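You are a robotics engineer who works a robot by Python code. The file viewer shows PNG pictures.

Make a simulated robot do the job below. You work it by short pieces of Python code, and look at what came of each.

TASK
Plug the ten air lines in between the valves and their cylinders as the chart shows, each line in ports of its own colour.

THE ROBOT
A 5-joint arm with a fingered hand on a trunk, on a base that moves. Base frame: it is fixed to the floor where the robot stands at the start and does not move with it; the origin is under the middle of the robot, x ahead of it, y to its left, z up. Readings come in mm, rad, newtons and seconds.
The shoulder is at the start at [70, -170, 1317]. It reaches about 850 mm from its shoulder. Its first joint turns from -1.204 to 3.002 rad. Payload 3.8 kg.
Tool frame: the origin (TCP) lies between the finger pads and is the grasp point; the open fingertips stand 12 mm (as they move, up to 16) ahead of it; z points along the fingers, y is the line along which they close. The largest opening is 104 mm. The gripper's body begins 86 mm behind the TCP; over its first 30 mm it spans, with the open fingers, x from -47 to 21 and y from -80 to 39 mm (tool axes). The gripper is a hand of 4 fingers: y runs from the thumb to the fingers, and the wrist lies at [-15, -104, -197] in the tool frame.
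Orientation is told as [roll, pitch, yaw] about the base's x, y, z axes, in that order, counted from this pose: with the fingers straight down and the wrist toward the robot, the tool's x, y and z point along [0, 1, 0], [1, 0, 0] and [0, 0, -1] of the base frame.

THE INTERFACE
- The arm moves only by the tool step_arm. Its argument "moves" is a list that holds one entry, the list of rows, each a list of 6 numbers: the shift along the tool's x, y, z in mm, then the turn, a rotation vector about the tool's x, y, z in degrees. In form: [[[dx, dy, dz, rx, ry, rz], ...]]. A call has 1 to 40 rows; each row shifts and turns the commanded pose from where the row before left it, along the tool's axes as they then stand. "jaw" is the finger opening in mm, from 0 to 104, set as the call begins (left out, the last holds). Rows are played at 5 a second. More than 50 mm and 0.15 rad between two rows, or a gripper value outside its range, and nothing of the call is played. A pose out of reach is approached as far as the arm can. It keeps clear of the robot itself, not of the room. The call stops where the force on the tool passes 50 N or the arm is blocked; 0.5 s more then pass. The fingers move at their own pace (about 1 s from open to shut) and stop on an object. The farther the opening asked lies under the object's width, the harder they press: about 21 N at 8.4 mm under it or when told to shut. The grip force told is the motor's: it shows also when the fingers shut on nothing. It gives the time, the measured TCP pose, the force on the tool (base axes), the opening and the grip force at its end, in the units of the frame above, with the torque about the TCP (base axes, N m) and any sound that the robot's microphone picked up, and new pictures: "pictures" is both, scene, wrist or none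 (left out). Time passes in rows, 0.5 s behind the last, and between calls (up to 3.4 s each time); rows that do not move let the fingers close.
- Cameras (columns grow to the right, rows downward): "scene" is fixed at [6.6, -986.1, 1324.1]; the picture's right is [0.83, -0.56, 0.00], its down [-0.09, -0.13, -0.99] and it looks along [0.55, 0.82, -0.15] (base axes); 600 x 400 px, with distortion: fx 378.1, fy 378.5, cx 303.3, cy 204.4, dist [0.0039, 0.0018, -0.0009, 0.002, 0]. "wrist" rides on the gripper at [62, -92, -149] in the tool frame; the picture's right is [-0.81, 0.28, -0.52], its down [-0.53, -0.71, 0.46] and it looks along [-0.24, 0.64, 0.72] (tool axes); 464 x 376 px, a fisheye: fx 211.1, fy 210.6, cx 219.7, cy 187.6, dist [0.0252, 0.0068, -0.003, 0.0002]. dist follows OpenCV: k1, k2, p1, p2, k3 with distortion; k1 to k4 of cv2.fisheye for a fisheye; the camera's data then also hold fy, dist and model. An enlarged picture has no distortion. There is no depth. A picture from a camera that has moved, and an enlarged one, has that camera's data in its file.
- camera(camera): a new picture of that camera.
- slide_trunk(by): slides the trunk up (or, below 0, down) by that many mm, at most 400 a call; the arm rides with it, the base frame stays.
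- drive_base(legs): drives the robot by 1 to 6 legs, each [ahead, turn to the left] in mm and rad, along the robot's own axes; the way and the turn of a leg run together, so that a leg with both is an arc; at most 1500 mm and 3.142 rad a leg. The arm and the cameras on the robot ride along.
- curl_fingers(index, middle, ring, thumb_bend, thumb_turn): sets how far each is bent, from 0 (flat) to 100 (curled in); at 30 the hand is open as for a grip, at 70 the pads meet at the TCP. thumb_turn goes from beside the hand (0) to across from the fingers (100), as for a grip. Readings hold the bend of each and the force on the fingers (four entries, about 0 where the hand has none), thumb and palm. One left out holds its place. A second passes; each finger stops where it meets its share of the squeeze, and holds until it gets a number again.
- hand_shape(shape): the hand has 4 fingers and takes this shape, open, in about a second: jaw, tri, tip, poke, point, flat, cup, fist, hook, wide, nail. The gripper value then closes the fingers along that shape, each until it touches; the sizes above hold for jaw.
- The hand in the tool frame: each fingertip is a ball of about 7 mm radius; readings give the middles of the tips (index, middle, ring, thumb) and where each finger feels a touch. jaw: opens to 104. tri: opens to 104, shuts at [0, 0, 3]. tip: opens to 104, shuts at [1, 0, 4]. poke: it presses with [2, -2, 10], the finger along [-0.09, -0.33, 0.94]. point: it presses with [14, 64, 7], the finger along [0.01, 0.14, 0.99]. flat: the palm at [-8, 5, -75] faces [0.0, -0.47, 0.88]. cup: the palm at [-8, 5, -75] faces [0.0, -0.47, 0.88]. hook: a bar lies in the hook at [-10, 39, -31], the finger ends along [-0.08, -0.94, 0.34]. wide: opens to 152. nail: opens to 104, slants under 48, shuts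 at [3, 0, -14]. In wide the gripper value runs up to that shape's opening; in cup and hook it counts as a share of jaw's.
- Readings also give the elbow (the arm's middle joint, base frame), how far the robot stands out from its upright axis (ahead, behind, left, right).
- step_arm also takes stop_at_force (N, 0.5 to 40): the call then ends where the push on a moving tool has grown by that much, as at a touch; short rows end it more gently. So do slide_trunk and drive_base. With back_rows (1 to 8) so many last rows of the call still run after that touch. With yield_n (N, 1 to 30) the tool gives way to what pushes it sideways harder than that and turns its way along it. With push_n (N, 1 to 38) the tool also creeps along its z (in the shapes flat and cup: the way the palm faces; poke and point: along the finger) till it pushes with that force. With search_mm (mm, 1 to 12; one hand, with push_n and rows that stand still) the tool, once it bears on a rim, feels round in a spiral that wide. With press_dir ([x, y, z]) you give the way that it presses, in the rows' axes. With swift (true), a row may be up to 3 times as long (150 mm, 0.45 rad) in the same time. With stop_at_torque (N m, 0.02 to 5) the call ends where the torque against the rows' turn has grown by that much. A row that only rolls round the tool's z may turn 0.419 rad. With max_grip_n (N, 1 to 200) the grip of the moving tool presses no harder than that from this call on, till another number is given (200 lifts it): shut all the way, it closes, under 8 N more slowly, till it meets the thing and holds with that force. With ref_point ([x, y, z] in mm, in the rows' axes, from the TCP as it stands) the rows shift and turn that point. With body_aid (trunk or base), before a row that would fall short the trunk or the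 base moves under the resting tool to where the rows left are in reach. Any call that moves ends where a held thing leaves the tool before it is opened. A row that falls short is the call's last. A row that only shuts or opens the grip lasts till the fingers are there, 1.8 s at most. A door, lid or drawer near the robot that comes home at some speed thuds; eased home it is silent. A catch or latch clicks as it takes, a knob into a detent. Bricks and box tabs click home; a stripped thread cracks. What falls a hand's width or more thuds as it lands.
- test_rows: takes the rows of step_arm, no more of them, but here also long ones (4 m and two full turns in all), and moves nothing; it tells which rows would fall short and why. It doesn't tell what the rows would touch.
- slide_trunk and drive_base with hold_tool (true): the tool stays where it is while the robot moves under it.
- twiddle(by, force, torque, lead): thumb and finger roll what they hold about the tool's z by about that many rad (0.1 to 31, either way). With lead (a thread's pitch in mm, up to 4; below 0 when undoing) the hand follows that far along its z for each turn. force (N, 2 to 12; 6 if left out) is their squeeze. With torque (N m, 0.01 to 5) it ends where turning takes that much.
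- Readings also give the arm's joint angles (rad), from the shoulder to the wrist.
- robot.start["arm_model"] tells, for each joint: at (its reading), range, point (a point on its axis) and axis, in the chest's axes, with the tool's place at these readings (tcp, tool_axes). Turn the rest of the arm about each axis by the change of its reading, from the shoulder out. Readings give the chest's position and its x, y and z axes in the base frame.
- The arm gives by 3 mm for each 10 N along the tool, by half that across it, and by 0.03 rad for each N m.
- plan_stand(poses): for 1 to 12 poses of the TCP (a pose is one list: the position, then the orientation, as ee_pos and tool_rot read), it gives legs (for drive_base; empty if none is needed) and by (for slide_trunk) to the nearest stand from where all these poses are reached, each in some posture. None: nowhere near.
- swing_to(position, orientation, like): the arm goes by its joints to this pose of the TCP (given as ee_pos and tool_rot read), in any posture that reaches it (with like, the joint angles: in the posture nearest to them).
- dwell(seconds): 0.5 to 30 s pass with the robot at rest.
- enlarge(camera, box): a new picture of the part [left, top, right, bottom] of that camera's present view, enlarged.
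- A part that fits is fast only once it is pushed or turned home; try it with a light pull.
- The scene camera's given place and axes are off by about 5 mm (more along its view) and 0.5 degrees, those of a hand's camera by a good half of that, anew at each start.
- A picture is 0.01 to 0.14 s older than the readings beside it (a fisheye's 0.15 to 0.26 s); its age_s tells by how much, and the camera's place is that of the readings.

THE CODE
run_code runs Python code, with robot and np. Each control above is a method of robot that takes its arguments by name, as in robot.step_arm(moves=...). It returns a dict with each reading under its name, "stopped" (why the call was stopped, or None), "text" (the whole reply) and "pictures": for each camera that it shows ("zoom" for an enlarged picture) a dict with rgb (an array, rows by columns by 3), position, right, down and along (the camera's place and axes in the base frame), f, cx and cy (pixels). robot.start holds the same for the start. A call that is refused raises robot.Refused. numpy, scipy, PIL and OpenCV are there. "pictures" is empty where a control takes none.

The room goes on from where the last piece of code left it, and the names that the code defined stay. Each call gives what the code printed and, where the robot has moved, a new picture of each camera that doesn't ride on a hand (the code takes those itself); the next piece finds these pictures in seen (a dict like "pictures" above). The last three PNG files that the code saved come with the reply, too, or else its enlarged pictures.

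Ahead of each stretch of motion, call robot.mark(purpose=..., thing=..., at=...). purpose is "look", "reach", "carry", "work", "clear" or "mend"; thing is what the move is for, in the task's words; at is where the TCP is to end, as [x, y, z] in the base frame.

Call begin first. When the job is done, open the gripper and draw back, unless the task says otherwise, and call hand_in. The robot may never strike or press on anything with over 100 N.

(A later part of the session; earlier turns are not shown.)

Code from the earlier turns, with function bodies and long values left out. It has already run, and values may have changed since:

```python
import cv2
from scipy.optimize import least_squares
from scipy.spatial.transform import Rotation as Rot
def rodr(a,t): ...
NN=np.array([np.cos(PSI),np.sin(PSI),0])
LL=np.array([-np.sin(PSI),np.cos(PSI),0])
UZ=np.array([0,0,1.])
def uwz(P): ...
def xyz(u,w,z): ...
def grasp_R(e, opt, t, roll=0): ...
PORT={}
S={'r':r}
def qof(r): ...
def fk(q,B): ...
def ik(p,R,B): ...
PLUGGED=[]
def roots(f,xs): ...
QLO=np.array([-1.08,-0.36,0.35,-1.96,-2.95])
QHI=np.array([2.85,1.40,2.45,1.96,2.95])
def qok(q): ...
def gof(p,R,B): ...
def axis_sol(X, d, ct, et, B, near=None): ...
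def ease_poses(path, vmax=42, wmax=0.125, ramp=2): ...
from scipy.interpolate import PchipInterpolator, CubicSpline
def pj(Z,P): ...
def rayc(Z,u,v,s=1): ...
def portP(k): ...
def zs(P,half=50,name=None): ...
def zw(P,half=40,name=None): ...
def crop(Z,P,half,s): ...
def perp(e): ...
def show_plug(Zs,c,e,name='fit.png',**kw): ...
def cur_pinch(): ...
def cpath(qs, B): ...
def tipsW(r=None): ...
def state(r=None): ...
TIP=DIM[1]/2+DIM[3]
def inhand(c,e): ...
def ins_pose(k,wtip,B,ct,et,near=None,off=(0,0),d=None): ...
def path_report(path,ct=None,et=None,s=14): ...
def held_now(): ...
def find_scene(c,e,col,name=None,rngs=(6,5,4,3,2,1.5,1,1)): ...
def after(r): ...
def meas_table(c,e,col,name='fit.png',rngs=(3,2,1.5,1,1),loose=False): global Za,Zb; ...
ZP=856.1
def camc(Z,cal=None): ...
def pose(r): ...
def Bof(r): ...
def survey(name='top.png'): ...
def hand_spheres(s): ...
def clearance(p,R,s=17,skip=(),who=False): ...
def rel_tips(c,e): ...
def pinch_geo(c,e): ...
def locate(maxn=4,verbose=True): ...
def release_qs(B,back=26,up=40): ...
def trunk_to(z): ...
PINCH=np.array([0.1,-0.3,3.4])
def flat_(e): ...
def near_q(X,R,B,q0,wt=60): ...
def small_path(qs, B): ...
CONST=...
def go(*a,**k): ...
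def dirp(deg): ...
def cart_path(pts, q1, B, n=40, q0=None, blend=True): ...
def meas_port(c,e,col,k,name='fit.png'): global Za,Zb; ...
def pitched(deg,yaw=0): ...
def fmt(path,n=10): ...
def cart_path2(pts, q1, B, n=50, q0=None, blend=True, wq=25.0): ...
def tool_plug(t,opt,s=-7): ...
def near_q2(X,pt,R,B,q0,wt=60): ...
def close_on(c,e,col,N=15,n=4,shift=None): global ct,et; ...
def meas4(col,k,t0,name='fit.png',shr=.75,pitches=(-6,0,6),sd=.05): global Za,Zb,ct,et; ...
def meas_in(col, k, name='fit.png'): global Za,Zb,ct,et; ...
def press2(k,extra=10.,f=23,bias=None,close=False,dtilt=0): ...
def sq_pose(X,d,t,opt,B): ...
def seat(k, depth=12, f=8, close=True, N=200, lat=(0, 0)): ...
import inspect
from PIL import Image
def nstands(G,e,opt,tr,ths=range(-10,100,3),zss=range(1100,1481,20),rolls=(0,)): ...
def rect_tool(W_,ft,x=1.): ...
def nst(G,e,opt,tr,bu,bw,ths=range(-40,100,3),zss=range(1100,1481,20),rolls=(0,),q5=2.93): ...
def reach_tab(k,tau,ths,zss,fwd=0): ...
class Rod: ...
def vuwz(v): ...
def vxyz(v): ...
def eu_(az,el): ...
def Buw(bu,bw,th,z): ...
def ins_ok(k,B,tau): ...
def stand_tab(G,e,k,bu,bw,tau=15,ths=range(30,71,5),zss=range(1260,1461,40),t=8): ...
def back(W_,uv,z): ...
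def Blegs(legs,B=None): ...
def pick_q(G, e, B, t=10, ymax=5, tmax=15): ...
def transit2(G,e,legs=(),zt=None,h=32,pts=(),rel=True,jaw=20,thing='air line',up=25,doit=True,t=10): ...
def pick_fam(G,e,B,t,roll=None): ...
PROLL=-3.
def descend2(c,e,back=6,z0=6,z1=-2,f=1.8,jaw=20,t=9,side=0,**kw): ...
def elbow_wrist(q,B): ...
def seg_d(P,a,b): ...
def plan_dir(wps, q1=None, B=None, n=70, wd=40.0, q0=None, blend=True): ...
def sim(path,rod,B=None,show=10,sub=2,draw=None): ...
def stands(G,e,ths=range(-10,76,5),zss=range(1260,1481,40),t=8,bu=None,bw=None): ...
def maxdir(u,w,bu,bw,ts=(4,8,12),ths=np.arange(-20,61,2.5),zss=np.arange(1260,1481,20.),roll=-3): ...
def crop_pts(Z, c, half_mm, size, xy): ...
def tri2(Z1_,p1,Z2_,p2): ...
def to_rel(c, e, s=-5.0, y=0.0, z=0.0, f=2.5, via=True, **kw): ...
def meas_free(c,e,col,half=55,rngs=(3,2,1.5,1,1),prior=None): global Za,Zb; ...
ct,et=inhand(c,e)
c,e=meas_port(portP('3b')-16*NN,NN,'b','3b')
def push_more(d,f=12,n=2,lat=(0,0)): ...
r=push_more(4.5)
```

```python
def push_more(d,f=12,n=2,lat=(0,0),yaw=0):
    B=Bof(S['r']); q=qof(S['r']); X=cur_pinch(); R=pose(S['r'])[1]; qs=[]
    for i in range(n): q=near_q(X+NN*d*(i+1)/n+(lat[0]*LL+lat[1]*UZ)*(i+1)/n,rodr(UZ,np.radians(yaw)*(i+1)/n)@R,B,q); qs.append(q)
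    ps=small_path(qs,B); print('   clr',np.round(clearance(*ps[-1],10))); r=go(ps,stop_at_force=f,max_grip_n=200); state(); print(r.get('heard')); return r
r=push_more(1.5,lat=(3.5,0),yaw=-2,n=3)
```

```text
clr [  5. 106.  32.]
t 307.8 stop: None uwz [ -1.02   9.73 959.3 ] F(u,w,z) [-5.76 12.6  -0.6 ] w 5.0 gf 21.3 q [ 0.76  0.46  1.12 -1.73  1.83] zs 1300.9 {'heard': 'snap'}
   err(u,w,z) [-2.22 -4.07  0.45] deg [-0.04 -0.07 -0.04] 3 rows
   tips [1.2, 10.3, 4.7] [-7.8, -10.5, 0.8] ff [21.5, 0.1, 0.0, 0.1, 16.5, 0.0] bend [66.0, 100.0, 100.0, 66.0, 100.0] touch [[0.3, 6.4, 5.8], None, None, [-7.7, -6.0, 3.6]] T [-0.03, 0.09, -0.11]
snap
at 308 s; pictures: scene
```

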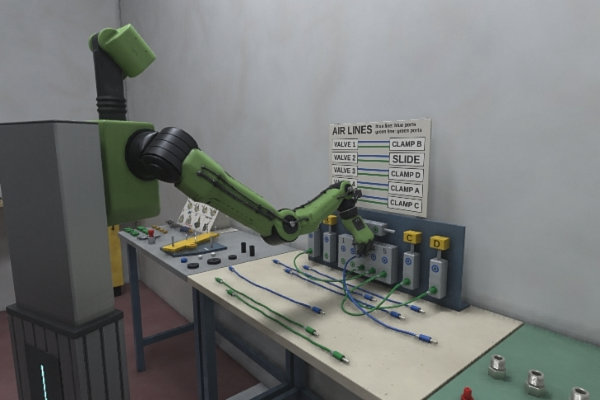

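```python
def check3(k,col,d0=4.5,name='fit.png'):
    Fv=np.array(S['r']['contact_force']); F=-Fv@NN; d=max(F,0)*.55+d0; B=Bof(S['r']); R=pose(S['r'])[1]; Pa=cur_pinch(); q=qof(S['r']); qs=[]; lat=(Fv-NN*(Fv@NN))*.35
    for f in (.4,.8,1): q=near_q(Pa+(lat-NN*d)*f,R,B,q); qs.append(q)
    r=go(small_path(qs,B)); state(); locate(); c,e=meas_port(portP(k)-12.5*NN,NN,col,k,name); return r
r=check3('3b','b')
```

```text
t 308.8 stop: None uwz [ -2.49  11.9  958.96] F(u,w,z) [-3.07 -3.18  1.4 ] w 4.8 gf 21.1 q [ 0.72  0.47  1.19 -1.74  1.85] zs 1300.7 {}
   err(u,w,z) [ 0.49 -9.26 -0.15] deg [ 0.26 -0.84  0.25] 3 rows
   tips [0.7, 8.6, 4.1] [-5.3, -12.4, 2.6] ff [19.6, 0.1, 0.0, 0.1, 18.7, 0.0] bend [67.0, 100.0, 100.0, 66.0, 100.0] touch [[1.1, 6.6, 6.3], None, None, [-5.7, -7.2, 3.1]] T [-0.02, 0.05, -0.08]
   locate [] corr(u,w,z) [ 0.41 -1.28  1.94] res None read- [ 0.3 -0.2  0.2] fk- [1.  0.7 1.7]
  fit c [856.75 -66.67 952.31] uwz [  0.8   11.59 952.31] e(u,w,z) [0.027, -0.999, 0.027] n [23, 8] med 0.03 sd [0.38 0.11 0.13 0.37 0.5 ]
   depth 19.1 off-axis 2.2 tips [[2.5, -9.8, 2.1], [-2.4, 10.4, 9.0]]
at 309 s; pictures: scene, fit.png
```

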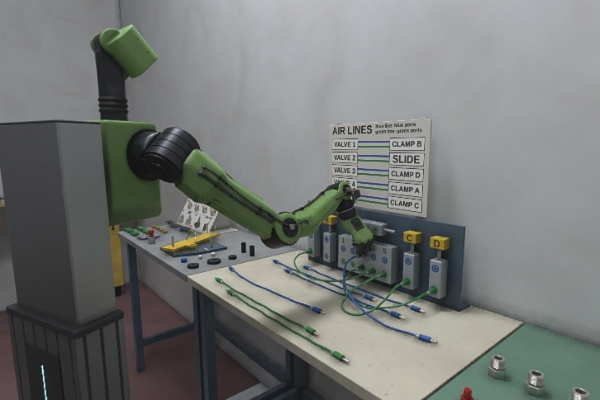

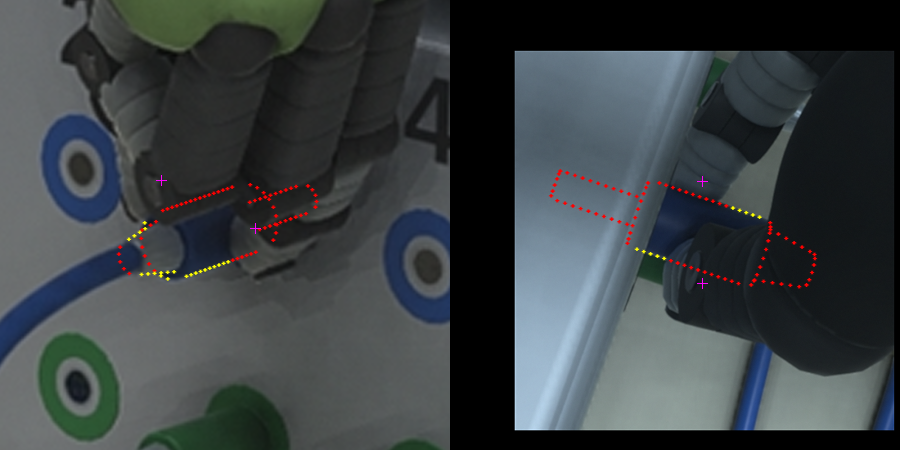

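```python
PLUGGED.append('3b'); Zs=survey()
c5r,e5r,_=find_scene(xyz(-375,160,ZP),dirp(-155),'b',name='fit.png',rngs=(10,8,6,5,4,3,2,1.5,1,1))
def az(e): return round(float(np.degrees(np.arctan2(-e@NN,e@LL))),1)
print(az(e5r))
```

```text
fit c [ 750.2  -455.72  856.1 ] uwz [-374.29  159.98  856.1 ] e(u,w,z) [-0.523, 0.852, -0.0] n [21] med 0.14 sd [1.56 1.28 0.3  1.23 0.88]
121.6
at 309 s; pictures: top.png, fit.png
```

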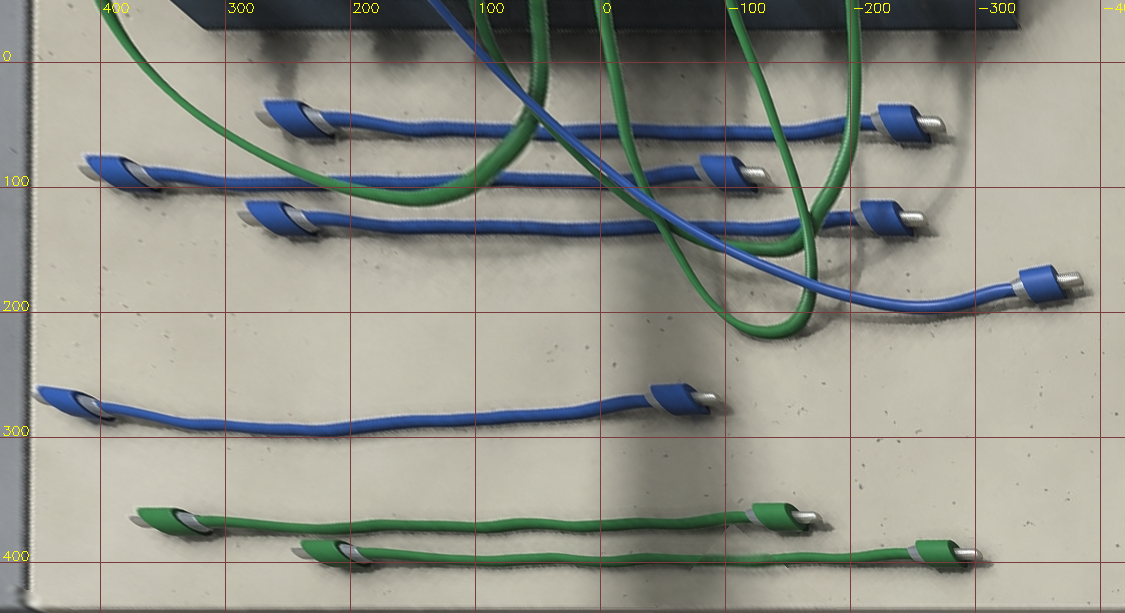

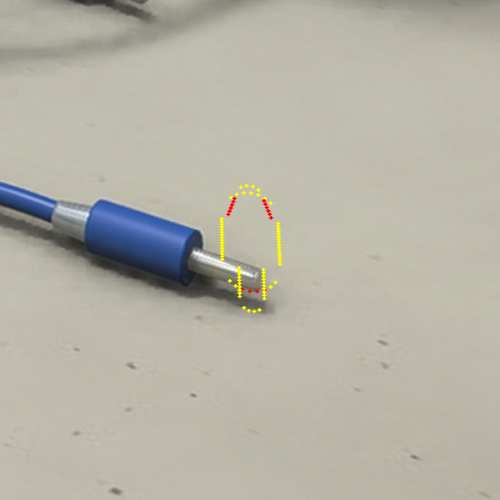

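```python
c5r,e5r,_=find_scene(xyz(-351,177,ZP),dirp(-168),'b',name='fit.png'); print(az(e5r))
u_,w_,_=uwz(c5r-6*e5r)
for bu,bw in ((179,750),(205,690),(185,690),(150,690),(200,650),(120,720),(100,690)): print((bu,bw),maxdir(u_,w_,bu,bw,ts=(0,6,12)))
```

```text
fit c [ 727.6  -440.26  856.04] uwz [-356.45  180.76  856.04] e(u,w,z) [-0.989, -0.15, 0.01] n [89] med 0.02 sd [0.49 0.39 0.31 0.8  0.44]
-171.4
(179, 750) (np.float64(-147.5), np.float64(30.0), np.float64(1260.0), 12, [0.68, 0.89, 0.46, -1.7, 2.28])
(205, 690) (np.float64(-160.0), np.float64(22.5), np.float64(1260.0), 12, [0.7, 0.83, 0.52, -1.83, 2.4])
(185, 690) (np.float64(-165.0), np.float64(22.5), np.float64(1260.0), 12, [0.72, 0.81, 0.53, -1.89, 2.49])
(150, 690) (np.float64(-167.5), np.float64(22.5), np.float64(1300.0), 12, [0.73, 0.73, 0.45, -1.84, 2.6])
(200, 650) (np.float64(-170.0), np.float64(17.5), np.float64(1280.0), 12, [0.7, 0.75, 0.55, -1.9, 2.54])
(120, 720) (np.float64(-160.0), np.float64(25.0), np.float64(1300.0), 12, [0.67, 0.72, 0.56, -1.87, 2.55])
(100, 690) (np.float64(-147.5), np.float64(27.5), np.float64(1420.0), 12, [0.48, 0.63, 0.46, -1.53, 2.54])
at 309 s; pictures: fit.png
```

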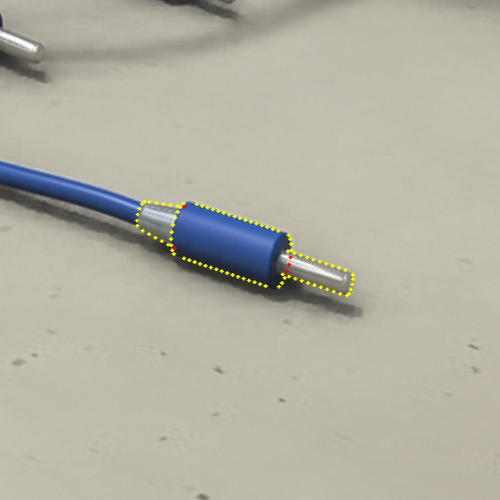

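```python
G=c5r-6*e5r; PN=np.array([2.5,-.3,-13.8])
def set_pinch(P): 
    PINCH[:]=P; CONST['PINCH']=PINCH.copy()
PT_=PINCH.copy(); print('PINCH' in CONST)
set_pinch(PN)
try:
    for bu,bw in ((185,680),(170,670),(195,660)):
        print(bu,bw)
        for th in (12,16,20,24):
            row=[]
            for z in (1240,1270,1300,1330,1360):
                B=Buw(bu,bw,th,z); s=pick_fam(G+UZ,e5r,B,6,0); s2=pick_fam(G+UZ,e5r,B,12,0)
                row.append(' / '.join('y%3.0f e%.1f w%.2f'%(x[0][0],*x[0][1][2:4]) if x else '.' for x in (s,s2)))
            print(th,' '.join(f'{x:>36s}' for x in row))
finally: set_pinch(PT_)
```

```text
True
185 680
12                                . / .                                . / .                                . / .                                . / .                                . / .
16  y 17 e0.8 w-1.95 / y 19 e0.9 w-1.96  y 25 e0.8 w-1.85 / y 26 e0.9 w-1.85  y 36 e0.9 w-1.73 / y 36 e1.0 w-1.72                                . / .                                . / .
20                                . / .                                . / .                 . / y 11 e0.5 w-1.71  y 24 e0.5 w-1.59 / y 20 e0.6 w-1.62  y 36 e0.5 w-1.48 / y 33 e0.7 w-1.50
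24                                . / .                                . / .                                . / .                                . / .                                . / .
170 670
12                                . / .                                . / .                                . / .                                . / .                                . / .
16                                . / .  y  4 e0.5 w-1.88 / y  6 e0.7 w-1.93  y 17 e0.6 w-1.81 / y 24 e0.9 w-1.83                 y 36 e0.9 w-1.70 / .                                . / .
20                                . / .                                . / .                                . / .                 . / y  8 e0.4 w-1.65                 . / y 20 e0.5 w-1.57
24                                . / .                                . / .                                . / .                                . / .                                . / .
195 660
12  y 34 e1.1 w-1.94 / y 34 e1.2 w-1.92                                . / .                                . / .                                . / .                                . / .
16                 . / y -3 e0.6 w-1.95                 . / y  5 e0.6 w-1.87                 . / y 15 e0.7 w-1.78  y 28 e0.7 w-1.65 / y 28 e0.8 w-1.66                                . / .
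20                                . / .                                . / .                                . / .                                . / .                                . / .
24                                . / .                                . / .                                . / .                                . / .                                . / .
at 309 s; pictures: none, as the robot has not moved
```

```python
hs_tip=hand_spheres
def hs_nail(s):
    H=hs_tip(s); h=s/2
    H[:10]=[(2,h+6,-13,7),(2,h+20,-18,8),(3,h+27,-29,8),(5,h/2+34,-41,9),(9,36,-60,9.5),(12,29,-80,11),(2.5,-h-6,-15,7.5),(2,-h-26,-17,10),(2,-h/2-37,-38,10),(3,-h/3-42,-55,12)]
    return H
def use(shape):
    global hand_spheres,SHAPE
    SHAPE=shape; hand_spheres=hs_nail if shape=='nail' else hs_tip; set_pinch(PN if shape=='nail' else PT_)
def pick_fam(G,e,B,t,roll=None,opt=1):
    out=[]; ro=np.radians(PROLL if roll is None else roll)
    def R_(y): return grasp_R(rodr(UZ,y)@flat_(e),opt,np.radians(t),ro)
    for y in roots(lambda y:gof(G-R_(y)@PINCH,R_(y),B),np.radians(np.arange(-40,41,8.))):
        q=ik(G-R_(y)@PINCH,R_(y),B)[0]
        if qok(q): out.append((np.degrees(y),q))
    out.sort(key=lambda x:abs(x[0])); return out
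def ins_ok2(k,B,t,opt,pitch=6):
    a,b=tool_plug(t,opt,-6); o=[]
    for d,w in ((pitched(pitch,0),30),(NN,-7),(NN,-18),(NN,-25)):
        x=axis_sol(xyz(PORT[k][0],w,PORT[k][1]),d,a+b*TIP,b,B); x.sort(key=lambda y:y[1][3])
        if not x or x[0][1][2]<.42: return '.'
        o.append(x[0])
    return f'r{np.degrees(o[2][0]):.0f} e{o[3][1][2]:.1f} c{min(clearance(o[1][2],o[1][3],10,skip=(k,))):.0f}/{min(clearance(o[2][2],o[2][3],10,skip=(k,))):.0f}'
def tab2(G,e,opt,k,t,ths,zss,bu=None,bw=None,roll=0):
    b=uwz(np.r_[Bof(S['r'])[:2],0]); bu=b[0] if bu is None else bu; bw=b[1] if bw is None else bw; print(k,'t',t,' '.join(f'{z:>24d}' for z in zss))
    for th in ths:
        row=[]
        for z in zss:
            B=Buw(bu,bw,th,z); s=pick_fam(G+UZ,e,B,t,roll,opt) if G is not None else []; row.append(('y%3.0f'%s[0][0] if s else '.')+'|'+(ins_ok2(k,B,t,opt) if k else ''))
        print(f'th {th:3d}',' '.join(f'{x:>24s}' for x in row))
use('nail')
try:
    for t in (15,30,42): tab2(G,e5r,-1,'Db',t,range(8,45,6),(1220,1260,1300,1340,1380))
finally: use('tip')
```

```text
Db t 15                     1220                     1260                     1300                     1340                     1380
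th   8                      .|.                      .|.                      .|.                      .|.                      .|.
th  14                      .|.                      .|.                      .|.                      .|.                      .|.
th  20                      .|.                      .|.                      .|.                      .|.                      .|.
th  26                      .|.                      .|.                      .|.                      .|.                      .|.
th  32      .|r-70 e0.7 c-0/-11      .|r-69 e0.5 c-0/-11                      .|.                      .|.                      .|.
th  38      .|r-80 e0.8 c-0/-11   y 31|r-79 e0.7 c-0/-11   y 13|r-76 e0.5 c-0/-11                      .|.                      .|.
th  44      .|r-91 e0.8 c-0/-11      .|r-88 e0.7 c-0/-11   y 22|r-85 e0.6 c-0/-11                      .|.                      .|.
Db t 30                     1220                     1260                     1300                     1340                     1380
th   8                   y-30|.                   y-27|.                   y-24|.                   y-20|.                   y-17|.
th  14        .|r-63 e0.7 c11/1     y-36|r-63 e0.6 c11/1     y-31|r-63 e0.5 c11/1                   y-26|.                   y-21|.
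th  20        .|r-70 e0.9 c11/1        .|r-69 e0.8 c11/1        .|r-68 e0.7 c11/1     y-34|r-67 e0.5 c11/1                   y-26|.
th  26        .|r-77 e1.0 c12/2        .|r-76 e0.9 c12/1        .|r-75 e0.8 c12/1        .|r-73 e0.7 c11/1                   y-36|.
th  32        .|r-85 e1.1 c13/3        .|r-83 e1.0 c13/3     y  6|r-81 e0.9 c12/2        .|r-79 e0.7 c12/2        .|r-76 e0.5 c12/1
th  38        .|r-94 e1.1 c11/5        .|r-91 e1.0 c13/5        .|r-88 e0.9 c14/4     y  0|r-85 e0.8 c13/3        .|r-81 e0.6 c12/2
th  44        .|r-104 e1.1 c7/3        .|r-100 e1.0 c8/5        .|r-96 e0.9 c11/5     y-11|r-91 e0.8 c13/5     y -5|r-87 e0.6 c13/4
Db t 42                     1220                     1260                     1300                     1340                     1380
th   8    y-13|r-69 e0.9 c20/11    y -9|r-69 e0.8 c19/11    y -6|r-68 e0.7 c19/11    y -3|r-67 e0.4 c19/11                   y -0|.
th  14    y-20|r-75 e1.0 c21/11    y-14|r-74 e0.9 c20/11    y -9|r-73 e0.8 c20/11    y -4|r-72 e0.7 c20/11                   y -1|.
th  20    y-31|r-81 e1.1 c22/11    y-23|r-80 e1.0 c22/11    y-13|r-78 e0.9 c21/11    y -5|r-76 e0.8 c21/11    y  0|r-74 e0.6 c20/11
th  26       .|r-88 e1.2 c21/11    y  7|r-86 e1.1 c21/11    y-26|r-83 e1.0 c22/11    y -4|r-81 e0.9 c22/11    y  5|r-79 e0.7 c21/11
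th  32       .|r-95 e1.2 c18/10       .|r-92 e1.2 c19/11    y -3|r-89 e1.1 c20/11    y 34|r-86 e0.9 c21/11    y 21|r-83 e0.8 c22/11
th  38       .|r-103 e1.3 c15/9       .|r-99 e1.2 c16/10    y -9|r-95 e1.1 c18/10    y-13|r-91 e1.0 c19/11       .|r-87 e0.8 c21/11
th  44                      .|.                      .|.      .|r-102 e1.1 c15/10    y-13|r-97 e1.0 c17/10    y-22|r-92 e0.8 c19/11
at 309 s; pictures: none, as the robot has not moved
```

```python
def pick_q(G,e,B,t=10,ymax=5,opt=1,dt=6,roll=None):
    best_=None
    for tt in np.arange(t-dt,t+dt+.1,1):
        for y,q in pick_fam(G,e,B,tt,roll,opt)[:1]:
            c_=((tt-t)/3)**2+(y/ymax)**2
            if best_ is None or c_<best_[0]: best_=(c_,tt,y,q)
    return best_[1:]
PROLL=0.
B0=Bof(S['r']); qr=release_qs(B0,up=25); path=cpath(qr,B0); fmt(path,3); path_report(path,s=20)
robot.mark(purpose='clear',thing='plug of the air line',at=[float(x) for x in path[-1][0]])
go([pose(S['r'])]+ease_poses(path,vmax=30),jaw=20,max_grip_n=200); print(clearance(*pose(S['r']),104))
robot.mark(purpose='reach',thing='blue air line, plug for clamp D',at=[float(x) for x in G])
after(robot.hand_shape(shape='nail')); use('nail'); trunk_to(1350); locate()
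B=Bof(S['r']); tt,y,qp=pick_q(G+UZ,e5r,B,t=40,opt=-1); qh=near_q(G+30*UZ,fk(qp,B)[1],B,qp); print(tt,y,qp,qh)
path=cart_path2([xyz(-130,170,1040),xyz(-300,190,960)],qh,B); fmt(path,6); path_report(path,s=24); print(cart_path2.Q.min(0),cart_path2.Q.max(0))
```

```text
[[-1, 9, 958], [-8, 21, 980], [-12, 33, 1000], [-14, 47, 1019]]
min clr wall 2 table 107 plugs 2
t 311.9 stop: None uwz [ -14.05   52.13 1017.63] F(u,w,z) [0.31 0.07 0.  ] w 20.3 gf 0.0 q [ 0.62  0.53  1.54 -1.96  1.85] zs 1300.0 {}
   err(u,w,z) [ 0.6   3.83 -4.07] deg [-0.12  0.28  0.07] 6 rows
(43.387748168773335, 154.33612954787986, 70.8579785104284)
t 312.9 stop: None uwz [ -13.63   51.88 1017.59] F(u,w,z) [ 0.2  -0.02  0.1 ] w 94.3 gf 0.1 q [ 0.62  0.53  1.54 -1.96  1.84] zs 1300.0 {}
   B [104.806, 32.404, 0.491, 1298.446]
t 314.9 stop: None uwz [ -13.44   53.98 1067.22] F(u,w,z) [ 0.31 -0.84 -0.4 ] w 96.8 gf 0.1 q [ 0.62  0.53  1.54 -1.96  1.84] zs 1352.0 {}
   B [102.7, 32.364, 0.491, 1348.082]
   locate ['Sg', 'Sb', '4b', '5b'] corr(u,w,z) [-1.65 -1.06  1.01] res 0.1 read- [1.7 1.6 1.1] fk- [0.8 1.5 3. ]
41.0 -3.9795952582973437 [-0.25  0.96  1.11 -0.52  0.47] [-0.35  1.04  1.23 -0.59  0.6 ]
    [[-18, 56, 1081], [-63, 122, 1066], [-114, 165, 1046], [-177, 175, 1022], [-248, 184, 993], [-306, 190, 954], [-346, 183, 895], [-351, 182, 886]]
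min clr wall 49 table 29 plugs 99
[-0.44  0.53  1.23 -1.96  0.6 ] [ 0.62  1.15  1.94 -0.59  1.84]
at 318 s; pictures: scene, 1134_zoom.png, 1135_zoom.png, 1136_zoom.png
```

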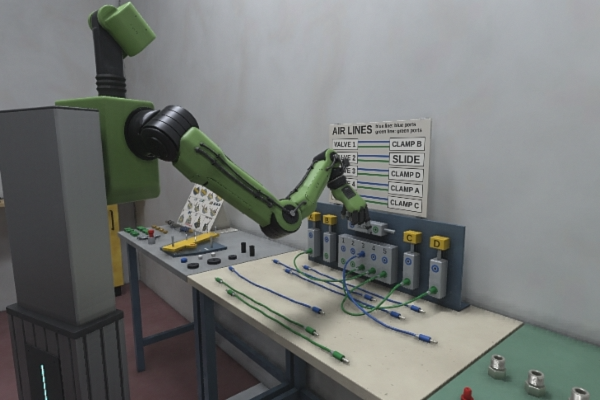

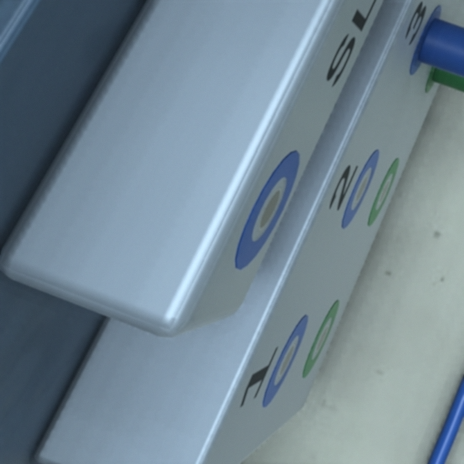

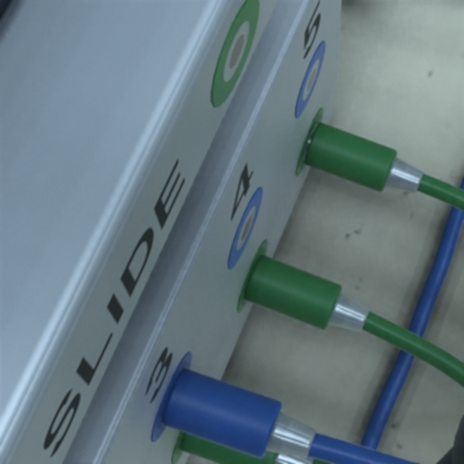

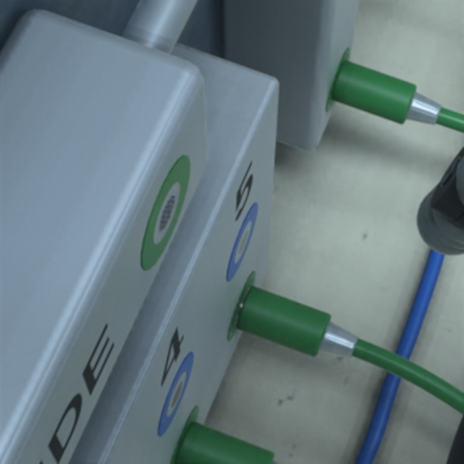

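```python
r=go(ease_poses(path,vmax=50,wmax=.2,ramp=3),swift=True,jaw=24); state(); locate()
c,e=meas_table(c5r,e5r,'b'); print(rel_tips(c,e).round(1).tolist())
X=tipsW().mean(0); Za=zs(X+UZ*5); Zb=zw(X,50); show_plug([Za,Zb],c,e,name='a.png',size=700,hand=None,half_mm=60,extra=tipsW()); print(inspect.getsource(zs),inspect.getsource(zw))
```

```text
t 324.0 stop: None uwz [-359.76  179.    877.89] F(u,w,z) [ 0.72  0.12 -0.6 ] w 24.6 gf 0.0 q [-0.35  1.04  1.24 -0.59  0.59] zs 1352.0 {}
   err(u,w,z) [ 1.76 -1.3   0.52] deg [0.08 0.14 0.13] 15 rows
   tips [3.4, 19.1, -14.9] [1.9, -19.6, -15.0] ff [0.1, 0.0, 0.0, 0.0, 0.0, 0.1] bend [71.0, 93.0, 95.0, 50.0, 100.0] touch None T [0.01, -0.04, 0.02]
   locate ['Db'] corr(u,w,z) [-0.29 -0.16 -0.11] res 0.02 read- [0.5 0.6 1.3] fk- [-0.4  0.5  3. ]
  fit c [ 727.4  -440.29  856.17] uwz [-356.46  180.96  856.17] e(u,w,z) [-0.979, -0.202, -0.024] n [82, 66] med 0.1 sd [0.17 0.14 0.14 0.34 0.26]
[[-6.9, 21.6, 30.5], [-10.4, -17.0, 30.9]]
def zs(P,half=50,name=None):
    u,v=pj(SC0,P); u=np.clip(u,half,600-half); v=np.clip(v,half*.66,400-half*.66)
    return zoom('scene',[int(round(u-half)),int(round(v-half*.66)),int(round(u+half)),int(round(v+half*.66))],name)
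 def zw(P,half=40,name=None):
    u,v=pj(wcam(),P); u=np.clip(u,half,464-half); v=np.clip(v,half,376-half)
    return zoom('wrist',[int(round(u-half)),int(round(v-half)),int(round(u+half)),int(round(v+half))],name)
at 324 s; pictures: scene, fit.png, a.png
```

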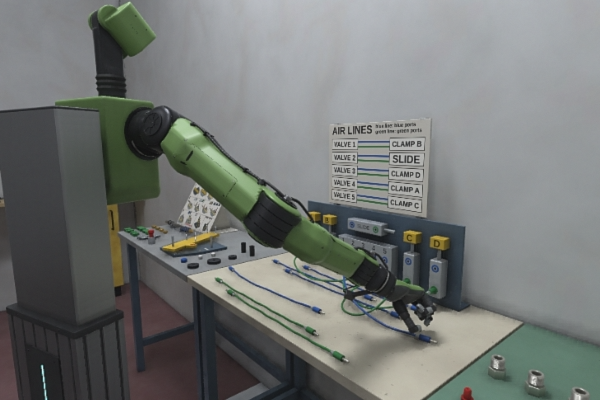

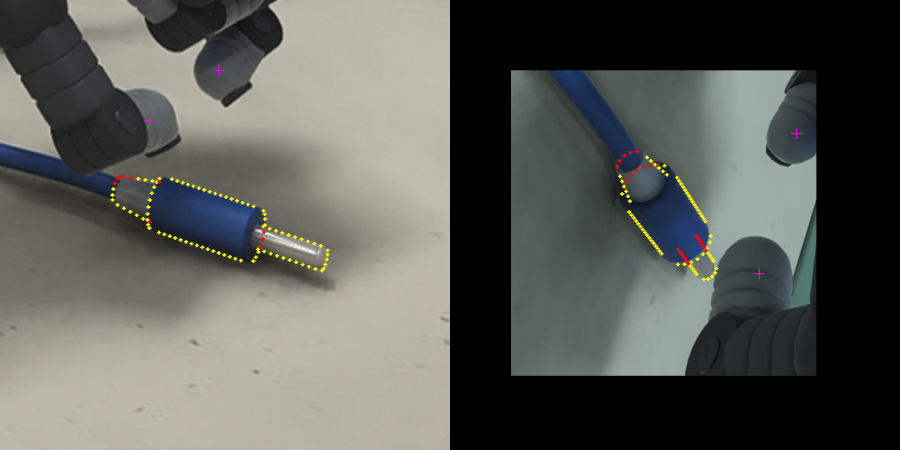

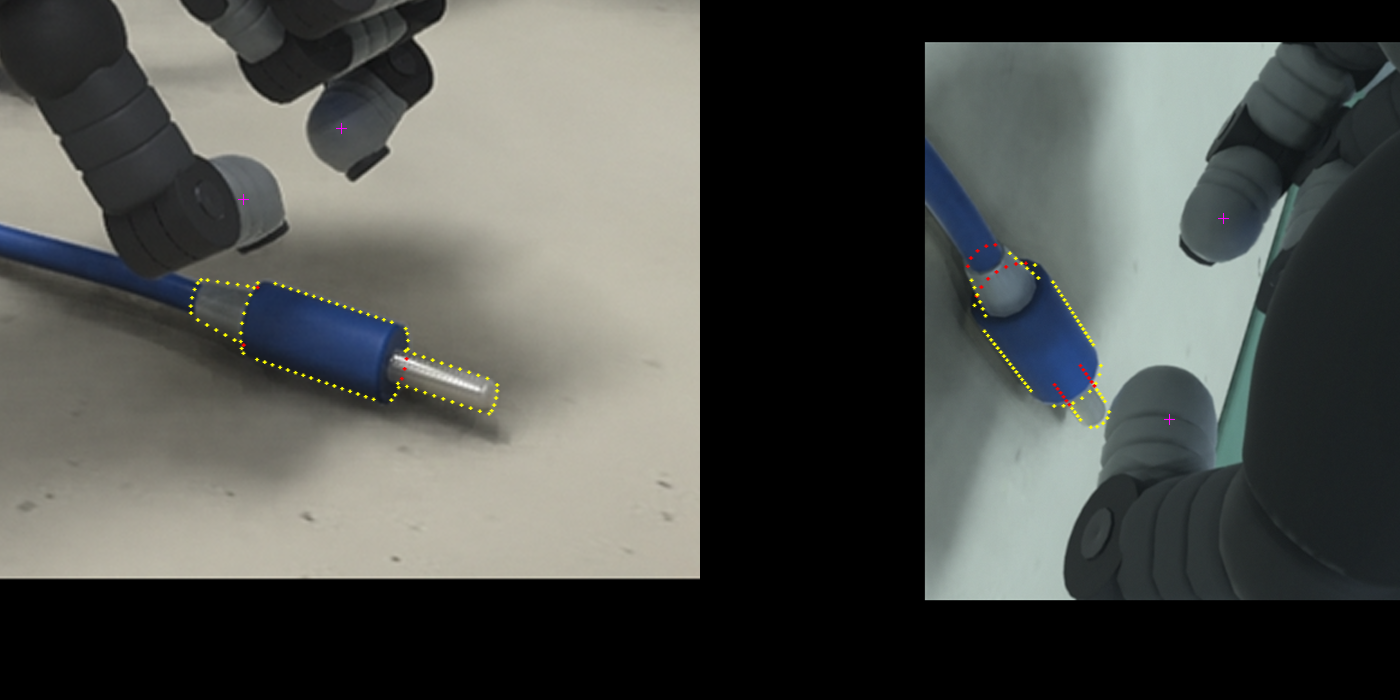

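```python
p,R=pose(S['r'])
```

```text
at 324 s; pictures: none, as the robot has not moved
```

```python
def cropZ(Z,c,e,size,half_mm):
    o,M=camc(Z); a,b=perp((c-o)/np.linalg.norm(c-o)); k=max(np.linalg.norm(pj(Z,c+a)-pj(Z,c)),np.linalg.norm(pj(Z,c+b)-pj(Z,c))); half=int(half_mm*k); return crop(Z,c+e*5,half,size/(2*half))
Ca,Cb_=cropZ(Za,c,e,700,60),cropZ(Zb,c,e,700,60)
def on_x(Z,uv,x):
    o,d=rayc(Z,*uv); o=R.T@(o-p); d=R.T@d; return np.round(o+d*(x-o[0])/d[0],1)
print('thumb pin',on_x(Ca,(208,203),-7),on_x(Cb_,(397,528),11), 'tri',np.round(R.T@(tri2(Ca,(245,198),Cb_,(469,419))-p),1))
for x in (-3,2,7): print(x,'thumb nail',on_x(Ca,(288,226),x),on_x(Ca,(243,250),x),'index nail',on_x(Ca,(352,180),x),on_x(Ca,(389,152),x),on_x(Cb_,(480,245),x),on_x(Cb_,(510,264),x),'joint low',on_x(Ca,(150,277),x))
print(R.T@(camc(Za)[0]-p))
Image.fromarray(cv2.resize(Ca['rgb'][60:320,80:460],None,fx=3,fy=3,interpolation=cv2.INTER_CUBIC)).save('a.png')
```

```text
thumb pin [ -7.  -40.2 -18.7] [ 11.  -43.5 -23.8] tri [  1.7 -19.4 -14.9]
-3 thumb nail [ -3.  -19.   -7.7] [ -3.  -33.8  -8.8] index nail [-3.   4.4 -7.5] [-3.  18.6 -7.6] [-3.  33.5 15.8] [-3.  20.1 -1.1] joint low [ -3.  -59.9 -14.1]
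2 thumb nail [  2.  -12.5  -7.1] [  2.  -27.3  -8.3] index nail [ 2.  11.2 -6.9] [ 2.  25.5 -7.1] [ 2.  23.6  3.3] [  2.   11.2 -12.3] joint low [  2.  -53.7 -13.5]
7 thumb nail [ 7.  -5.9 -6.5] [  7.  -20.8  -7.7] index nail [ 7.  18.  -6.4] [ 7.  32.4 -6.5] [ 7.  13.7 -9.2] [  7.    2.4 -23.5] joint low [  7.  -47.4 -13. ]
[-600.75 -807.52  -77.52]
at 324 s; pictures: a.png
```

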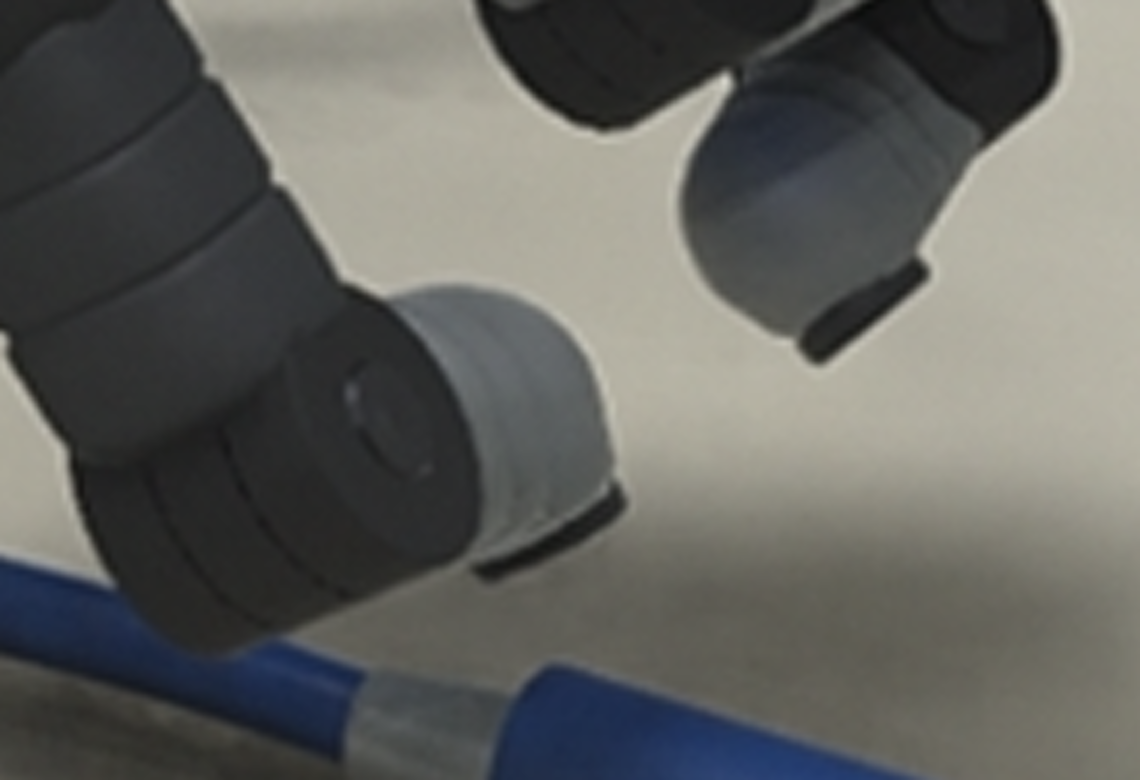

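```python
def descend2(c,e,opt=1,back=5,z0=5,z1=-2.5,f=1.8,jaw=None,t=9,side=0,**kw):
    B=Bof(S['r']); G=c-back*e+side*np.cross(UZ,e); Pa=cur_pinch(); h=(Pa-G)[2]; tt,y,qp=pick_q(G+UZ,e,B,t,opt=opt,**kw); q=qp; qs=[]; Rp=fk(qp,B)[1]
    pt=np.array(S['r']['fingertips'])[[0,3]].mean(0)
    for z in np.arange(z0,z1-.01,-.7): q=near_q2(G+z*UZ,pt,Rp,B,q); qs.append(q)
    print('   t',tt,'yaw',round(y,1),qp)
    pts=[G+UZ*min(h*.6,16)] if h>14 else []
    ps=ease_poses(cart_path(pts,qs[0],B),vmax=5.2,wmax=.06,ramp=0) if h-z0>2 else []
    if len(ps)>26: ps=ps[::-2][::-1]
    r=go(ps+[fk(q,B) for q in qs[1:]],stop_at_force=f,**({} if jaw is None else dict(jaw=jaw))); state(); locate(); print('   tips',rel_tips(c,e).round(1).tolist()); return r
r=descend2(c,e,opt=-1,t=40); c,e=meas_table(c,e,'b'); print(rel_tips(c,e).round(1).tolist())
```

```text
t 42.0 yaw 5.3 [-0.33  0.99  1.09 -0.29  0.41]
t 327.5 stop: stopped in row 15: the force on the tool changed by as much as was asked; the commanded pose now lies on the row's line, as far along as the tool got uwz [-363.01  178.53  848.9 ] F(u,w,z) [0.42 0.16 2.2 ] w 23.3 gf 0.1 q [-0.32  0.99  1.07 -0.28  0.4 ] zs 1351.7 {}
   err(u,w,z) [-0.06  0.29  3.94] deg [-0.09 -0.11 -0.31] 16 rows
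   tips [3.2, 18.6, -12.5] [1.9, -19.6, -15.0] ff [0.6, 0.0, 0.0, 0.0, 1.6, 0.0] bend [71.0, 93.0, 95.0, 50.0, 100.0] touch [[6.8, 15.1, -6.0], None, None, [7.8, -15.0, -7.8]] T [0.04, 0.05, 0.03]
   locate ['Db', 'Cb'] corr(u,w,z) [-1.14 -1.15 -0.13] res 0.06 read- [1.1 1.8 1.3] fk- [0.1 1.2 1.9]
   tips [[-4.0, 19.4, -0.5], [-1.5, -18.7, 2.2]]
  fit c [ 727.35 -440.33  856.08] uwz [-356.5   181.02  856.08] e(u,w,z) [-0.984, -0.18, 0.006] n [61, 42] med 0.1 sd [0.17 0.12 0.1  0.64 0.36]
[[-4.5, 19.4, -0.3], [-1.1, -18.7, 2.3]]
at 327 s; pictures: scene, fit.png
```

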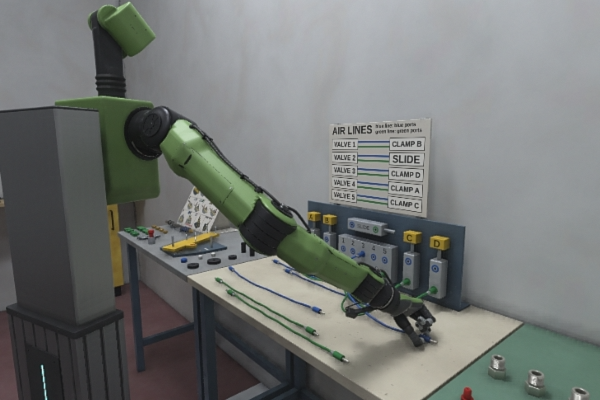

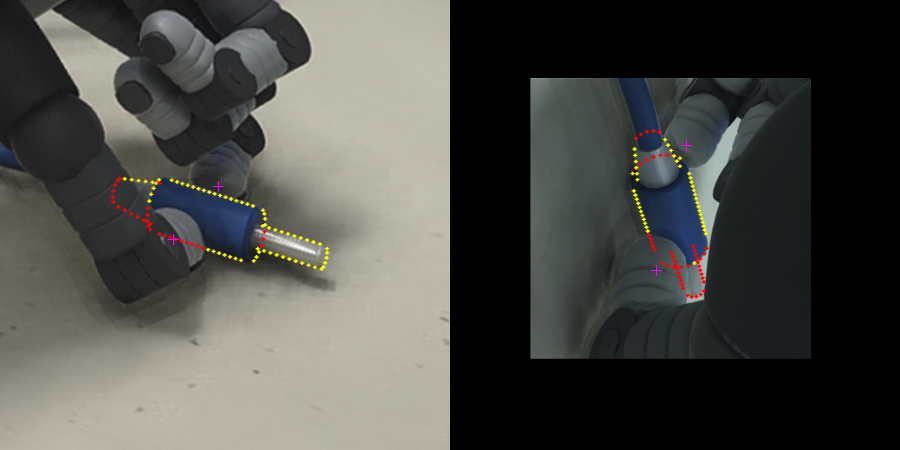

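```python
c,e=close_on(c,e,'b',N=16)
```

```text
t 329.0 stop: None uwz [-363.08  178.83  849.05] F(u,w,z) [0.08 0.7  2.1 ] w 9.5 gf 16.4 q [-0.32  0.99  1.07 -0.28  0.41] zs 1351.7 {}
   err(u,w,z) [1.1  1.31 0.48] deg [-0.04 -0.03  0.  ] 4 rows
   tips [3.4, 10.6, -13.9] [1.8, -14.0, -14.7] ff [15.4, 0.0, 0.0, 0.0, 13.3, 0.0] bend [74.0, 97.0, 98.0, 50.0, 100.0] touch [[2.6, 5.7, -10.1], None, None, [-0.4, -8.5, -10.0]] T [0.03, 0.0, -0.01]
   locate ['Db', 'Cb'] corr(u,w,z) [-1.25 -1.17 -0.15] res 0.04 read- [1.1 1.9 1.3] fk- [-0.   1.2  1.7]
  fit c [ 726.79 -440.03  855.96] uwz [-356.13  181.54  855.96] e(u,w,z) [-0.965, -0.261, 0.002] n [53, 41] med 0.1 sd [0.17 0.12 0.1  0.6  0.34]
   s,y,d [-2.5  0.5  1.7] et [-0.74 -0.02  0.67] [[-3.1, 11.7, 0.8], [-1.9, -12.8, 2.5]]
at 329 s; pictures: scene, fit.png
```

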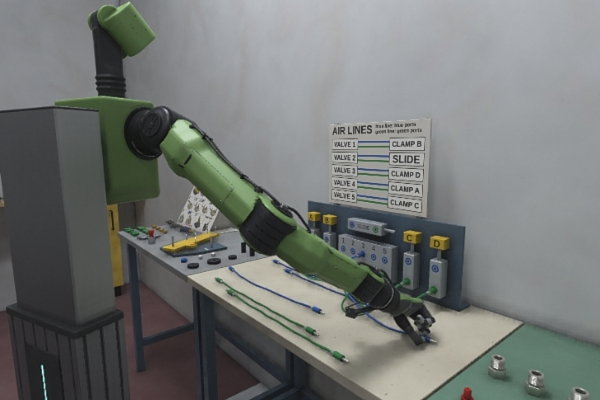

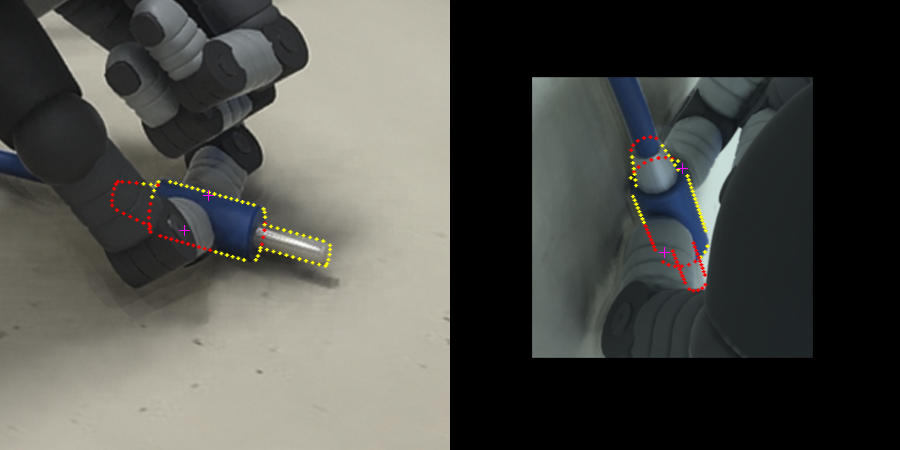

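```python
def rod_fixed(c,e,k,mid=()):
    u,z=PORT[k]; ro=Rod([uwz(c),uwz(c-e*50)]+list(mid)+[(u,70,z-3),(u,13,z)],EI=3.5e6,fixed_far=True); ro.x[-3:]=[(u,37,z),(u,13,z),(u,0,z)]
    for _ in range(5): ro.step(uwz(c),vuwz(e))
    return ro
B=Bof(S['r']); rod=rod_fixed(c,e,'3b',[(-150,190,890)])
q1=ins_pose('Db',7,B,ct,et,d=pitched(6,-5),off=(0,.5)); print(np.degrees(q1[0]),q1[1])
path=plan_dir([(-354,178,885,-160,12),(-335,140,930,-138,18),(-295,85,960,-113,14),(-272,55,966,-99,8)],q1[1],n=60); ro=sim(path,rod,show=8)
```

```text
-78.61075474291069 [ 0.34  0.75  1.06 -0.98 -1.86]
   end mismatch [ 0.   -0.   -0.   -0.   -0.01]
   [-356, 182, 856] az,el -164 0 M(y,z) [11, 3] far ([0, 13, 954], -90) q [-0.32, 0.99, 1.07, -0.28, 0.4] elbow z 1163
   [-355, 179, 880] az,el -160 9 M(y,z) [14, -2] far ([0, 13, 954], -90) q [-0.33, 1.02, 1.2, -0.5, 0.21] elbow z 1172
   [-350, 170, 901] az,el -153 14 M(y,z) [16, -4] far ([0, 13, 954], -90) q [-0.35, 1.05, 1.26, -0.55, 0.08] elbow z 1182
   [-341, 151, 921] az,el -143 17 M(y,z) [18, -3] far ([0, 13, 954], -90) q [-0.39, 1.11, 1.29, -0.45, -0.0] elbow z 1197
   [-330, 132, 936] az,el -134 18 M(y,z) [20, -1] far ([0, 13, 954], -90) q [-0.42, 1.16, 1.26, -0.25, -0.03] elbow z 1213
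   [-316, 112, 948] az,el -125 17 M(y,z) [20, 4] far ([0, 13, 954], -90) q [-0.4, 1.17, 1.16, 0.06, -0.03] elbow z 1216
   [-299, 93, 959] az,el -121 20 M(y,z) [13, 6] far ([0, 13, 954], -90) q [-0.29, 1.12, 1.04, 0.31, -0.1] elbow z 1198
   [-283, 76, 964] az,el -117 27 M(y,z) [11, 4] far ([0, 13, 954], -90) q [-0.23, 1.07, 1.08, 0.23, -0.31] elbow z 1184
   [-271, 51, 965] az,el -96 20 M(y,z) [18, -12] far ([0, 13, 954], -90) q [0.13, 0.82, 1.2, -0.75, -1.49] elbow z 1125
   [-267, 37, 968] az,el -95 5 M(y,z) [21, -12] far ([0, 13, 954], -90) q [0.34, 0.75, 1.06, -0.98, -1.86] elbow z 1125
   max M [21. 12.] hose-arm 117
[[-386, 174, 856], [-383, 169, 885], [-377, 157, 909], [-365, 134, 930], [-351, 111, 945], [-333, 88, 958], [-314, 69, 970], [-295, 52, 979], [-274, 22, 976]]
min clr wall 22 table 1 plugs 23 tip w min 7 z min 856
at 329 s; pictures: none, as the robot has not moved
```

```python
def plan_mix(wps,q1,B=None,n=60,wd=20.,wq=25.,q0=None):
    # as plan_dir, but drawn toward the joint line
    B=Bof(S['r']) if B is None else B; q0=qof(S['r']) if q0 is None else q0; p,R=fk(q0,B); X=[uwz(p+R@ct)]; E=[vuwz(R@et)]
    for w in wps: X.append(np.array(w[:3],float)); E.append(eu_(*w[3:5]))
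    p,R=fk(q1,B); X.append(uwz(p+R@ct)); E.append(vuwz(R@et))
    X=np.array(X); E=np.array(E); d=np.r_[0,np.cumsum(np.linalg.norm(np.diff(X,axis=0),axis=1)+60*np.linalg.norm(np.diff(E,axis=0),axis=1))]; d/=d[-1]
    fx=PchipInterpolator(d,X); fe=PchipInterpolator(d,E); Q=[]
    for s in np.linspace(0,1,n):
        qj=q0+(q1-q0)*(.5*s+.5*s*s*(3-2*s)); Xs=xyz(*fx(s)); es=vxyz(fe(s)/np.linalg.norm(fe(s)))
        def res(q): p2,R2=fk(q,B); return np.r_[(p2+R2@ct-Xs)*2,wd*(R2@et-es),wq*(q-qj)]
        Q.append(least_squares(res,np.clip(qj,QLO+1e-3,QHI-1e-3),bounds=(QLO,QHI)).x)
    plan_dir.Q=Q=np.array(Q); out=[fk(q,B) for q in Q]
    pm,Rm=pose(S['r']); dp=pm-out[0][0]; dR=Rot.from_matrix(Rm@out[0][1].T).as_rotvec()
    return [(a+dp*(1-i/(n-1)),Rot.from_rotvec(dR*(1-i/(n-1))).as_matrix()@b) for i,(a,b) in enumerate(out)]
path=plan_mix([(-354,178,885,-160,10),(-335,145,930,-138,16),(-295,90,960,-113,14),(-272,57,966,-99,8)],q1[1],wd=40); ro=sim(path,rod,show=8)
```

```text
[-356, 182, 856] az,el -164 0 M(y,z) [11, 3] far ([0, 13, 954], -90) q [-0.32, 0.99, 1.07, -0.28, 0.4] elbow z 1163
   [-355, 178, 882] az,el -159 8 M(y,z) [15, -1] far ([0, 13, 954], -90) q [-0.37, 1.04, 1.2, -0.43, 0.25] elbow z 1179
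   [-349, 169, 904] az,el -152 16 M(y,z) [17, -5] far ([0, 13, 954], -90) q [-0.35, 1.05, 1.27, -0.56, 0.03] elbow z 1182
   [-340, 152, 923] az,el -142 22 M(y,z) [18, -9] far ([0, 13, 954], -90) q [-0.26, 1.02, 1.31, -0.69, -0.29] elbow z 1171
   [-328, 134, 938] az,el -132 23 M(y,z) [17, -11] far ([0, 13, 954], -90) q [-0.11, 0.95, 1.29, -0.85, -0.67] elbow z 1149
   [-313, 114, 950] az,el -123 20 M(y,z) [17, -11] far ([0, 13, 954], -90) q [0.03, 0.88, 1.25, -0.96, -1.02] elbow z 1135
   [-298, 93, 959] az,el -114 16 M(y,z) [18, -10] far ([0, 13, 954], -90) q [0.14, 0.84, 1.21, -1.01, -1.31] elbow z 1128
   [-282, 73, 963] az,el -105 11 M(y,z) [20, -11] far ([0, 13, 954], -90) q [0.21, 0.8, 1.18, -1.03, -1.56] elbow z 1124
   [-270, 50, 967] az,el -97 6 M(y,z) [21, -12] far ([0, 13, 954], -90) q [0.3, 0.76, 1.11, -1.01, -1.78] elbow z 1123
   [-267, 37, 968] az,el -95 5 M(y,z) [21, -12] far ([0, 13, 954], -90) q [0.34, 0.75, 1.06, -0.98, -1.86] elbow z 1125
   max M [21. 12.] hose-arm 120
[[-386, 174, 856], [-383, 168, 886], [-375, 155, 912], [-362, 134, 935], [-347, 114, 950], [-329, 90, 961], [-310, 66, 967], [-290, 44, 969], [-274, 20, 970]]
min clr wall 22 table 1 plugs 23 tip w min 7 z min 856
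at 329 s; pictures: none, as the robot has not moved
```

```python
robot.mark(purpose='carry',thing='blue air line, plug for clamp D',at=[float(x) for x in portP('Db')-NN*18])
r=go(ease_poses(path[:27],vmax=26,wmax=.1,ramp=2)); state(); locate()
c,e=meas_free(*held_now(),'b',rngs=(5,4,3,2,1.5,1,1)); print(inhand(c,e),ct,et,np.round(pinch_geo(c,e),1))
```

```text
t 332.2 stop: None uwz [-340.16  137.03  931.97] F(u,w,z) [-0.01 -0.1  -0.2 ] w 8.2 gf 7.8 q [-0.18  0.98  1.32 -0.8  -0.54] zs 1351.6 {}
   err(u,w,z) [1.8  2.55 0.36] deg [ 0.13 -0.13  0.27] 11 rows
   tips [4.4, 11.3, -13.4] [4.8, -14.2, -15.7] ff [6.6, 0.0, 0.0, 0.0, 6.8, 0.1] bend [74.0, 100.0, 100.0, 50.0, 100.0] touch [[4.4, 5.5, -12.8], None, None, [3.4, -7.3, -11.8]] T [0.04, -0.02, 0.02]
   locate ['Cb', '5b'] corr(u,w,z) [-0.95 -1.09 -0.15] res 0.04 read- [-0.9  0.6  0.5] fk- [-0.7  1.   1.9]
  fit c [ 763.32 -411.62  933.17] uwz [-331.89  142.13  933.17] e(u,w,z) [-0.672, -0.586, 0.453] n [75, 41] med 0.09 sd [0.11 0.08 0.09 0.27 0.23]
   tips [[-4.0, 10.7, -7.0], [-3.3, -8.4, 10.1]]
(array([  3.14,  -1.73, -10.65]), array([-0.74, -0.1 ,  0.66])) [  1.83  -1.22 -11.37] [-0.74 -0.02  0.67] [-3.7  0.1  1.9]
at 332 s; pictures: scene, fit.png
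```

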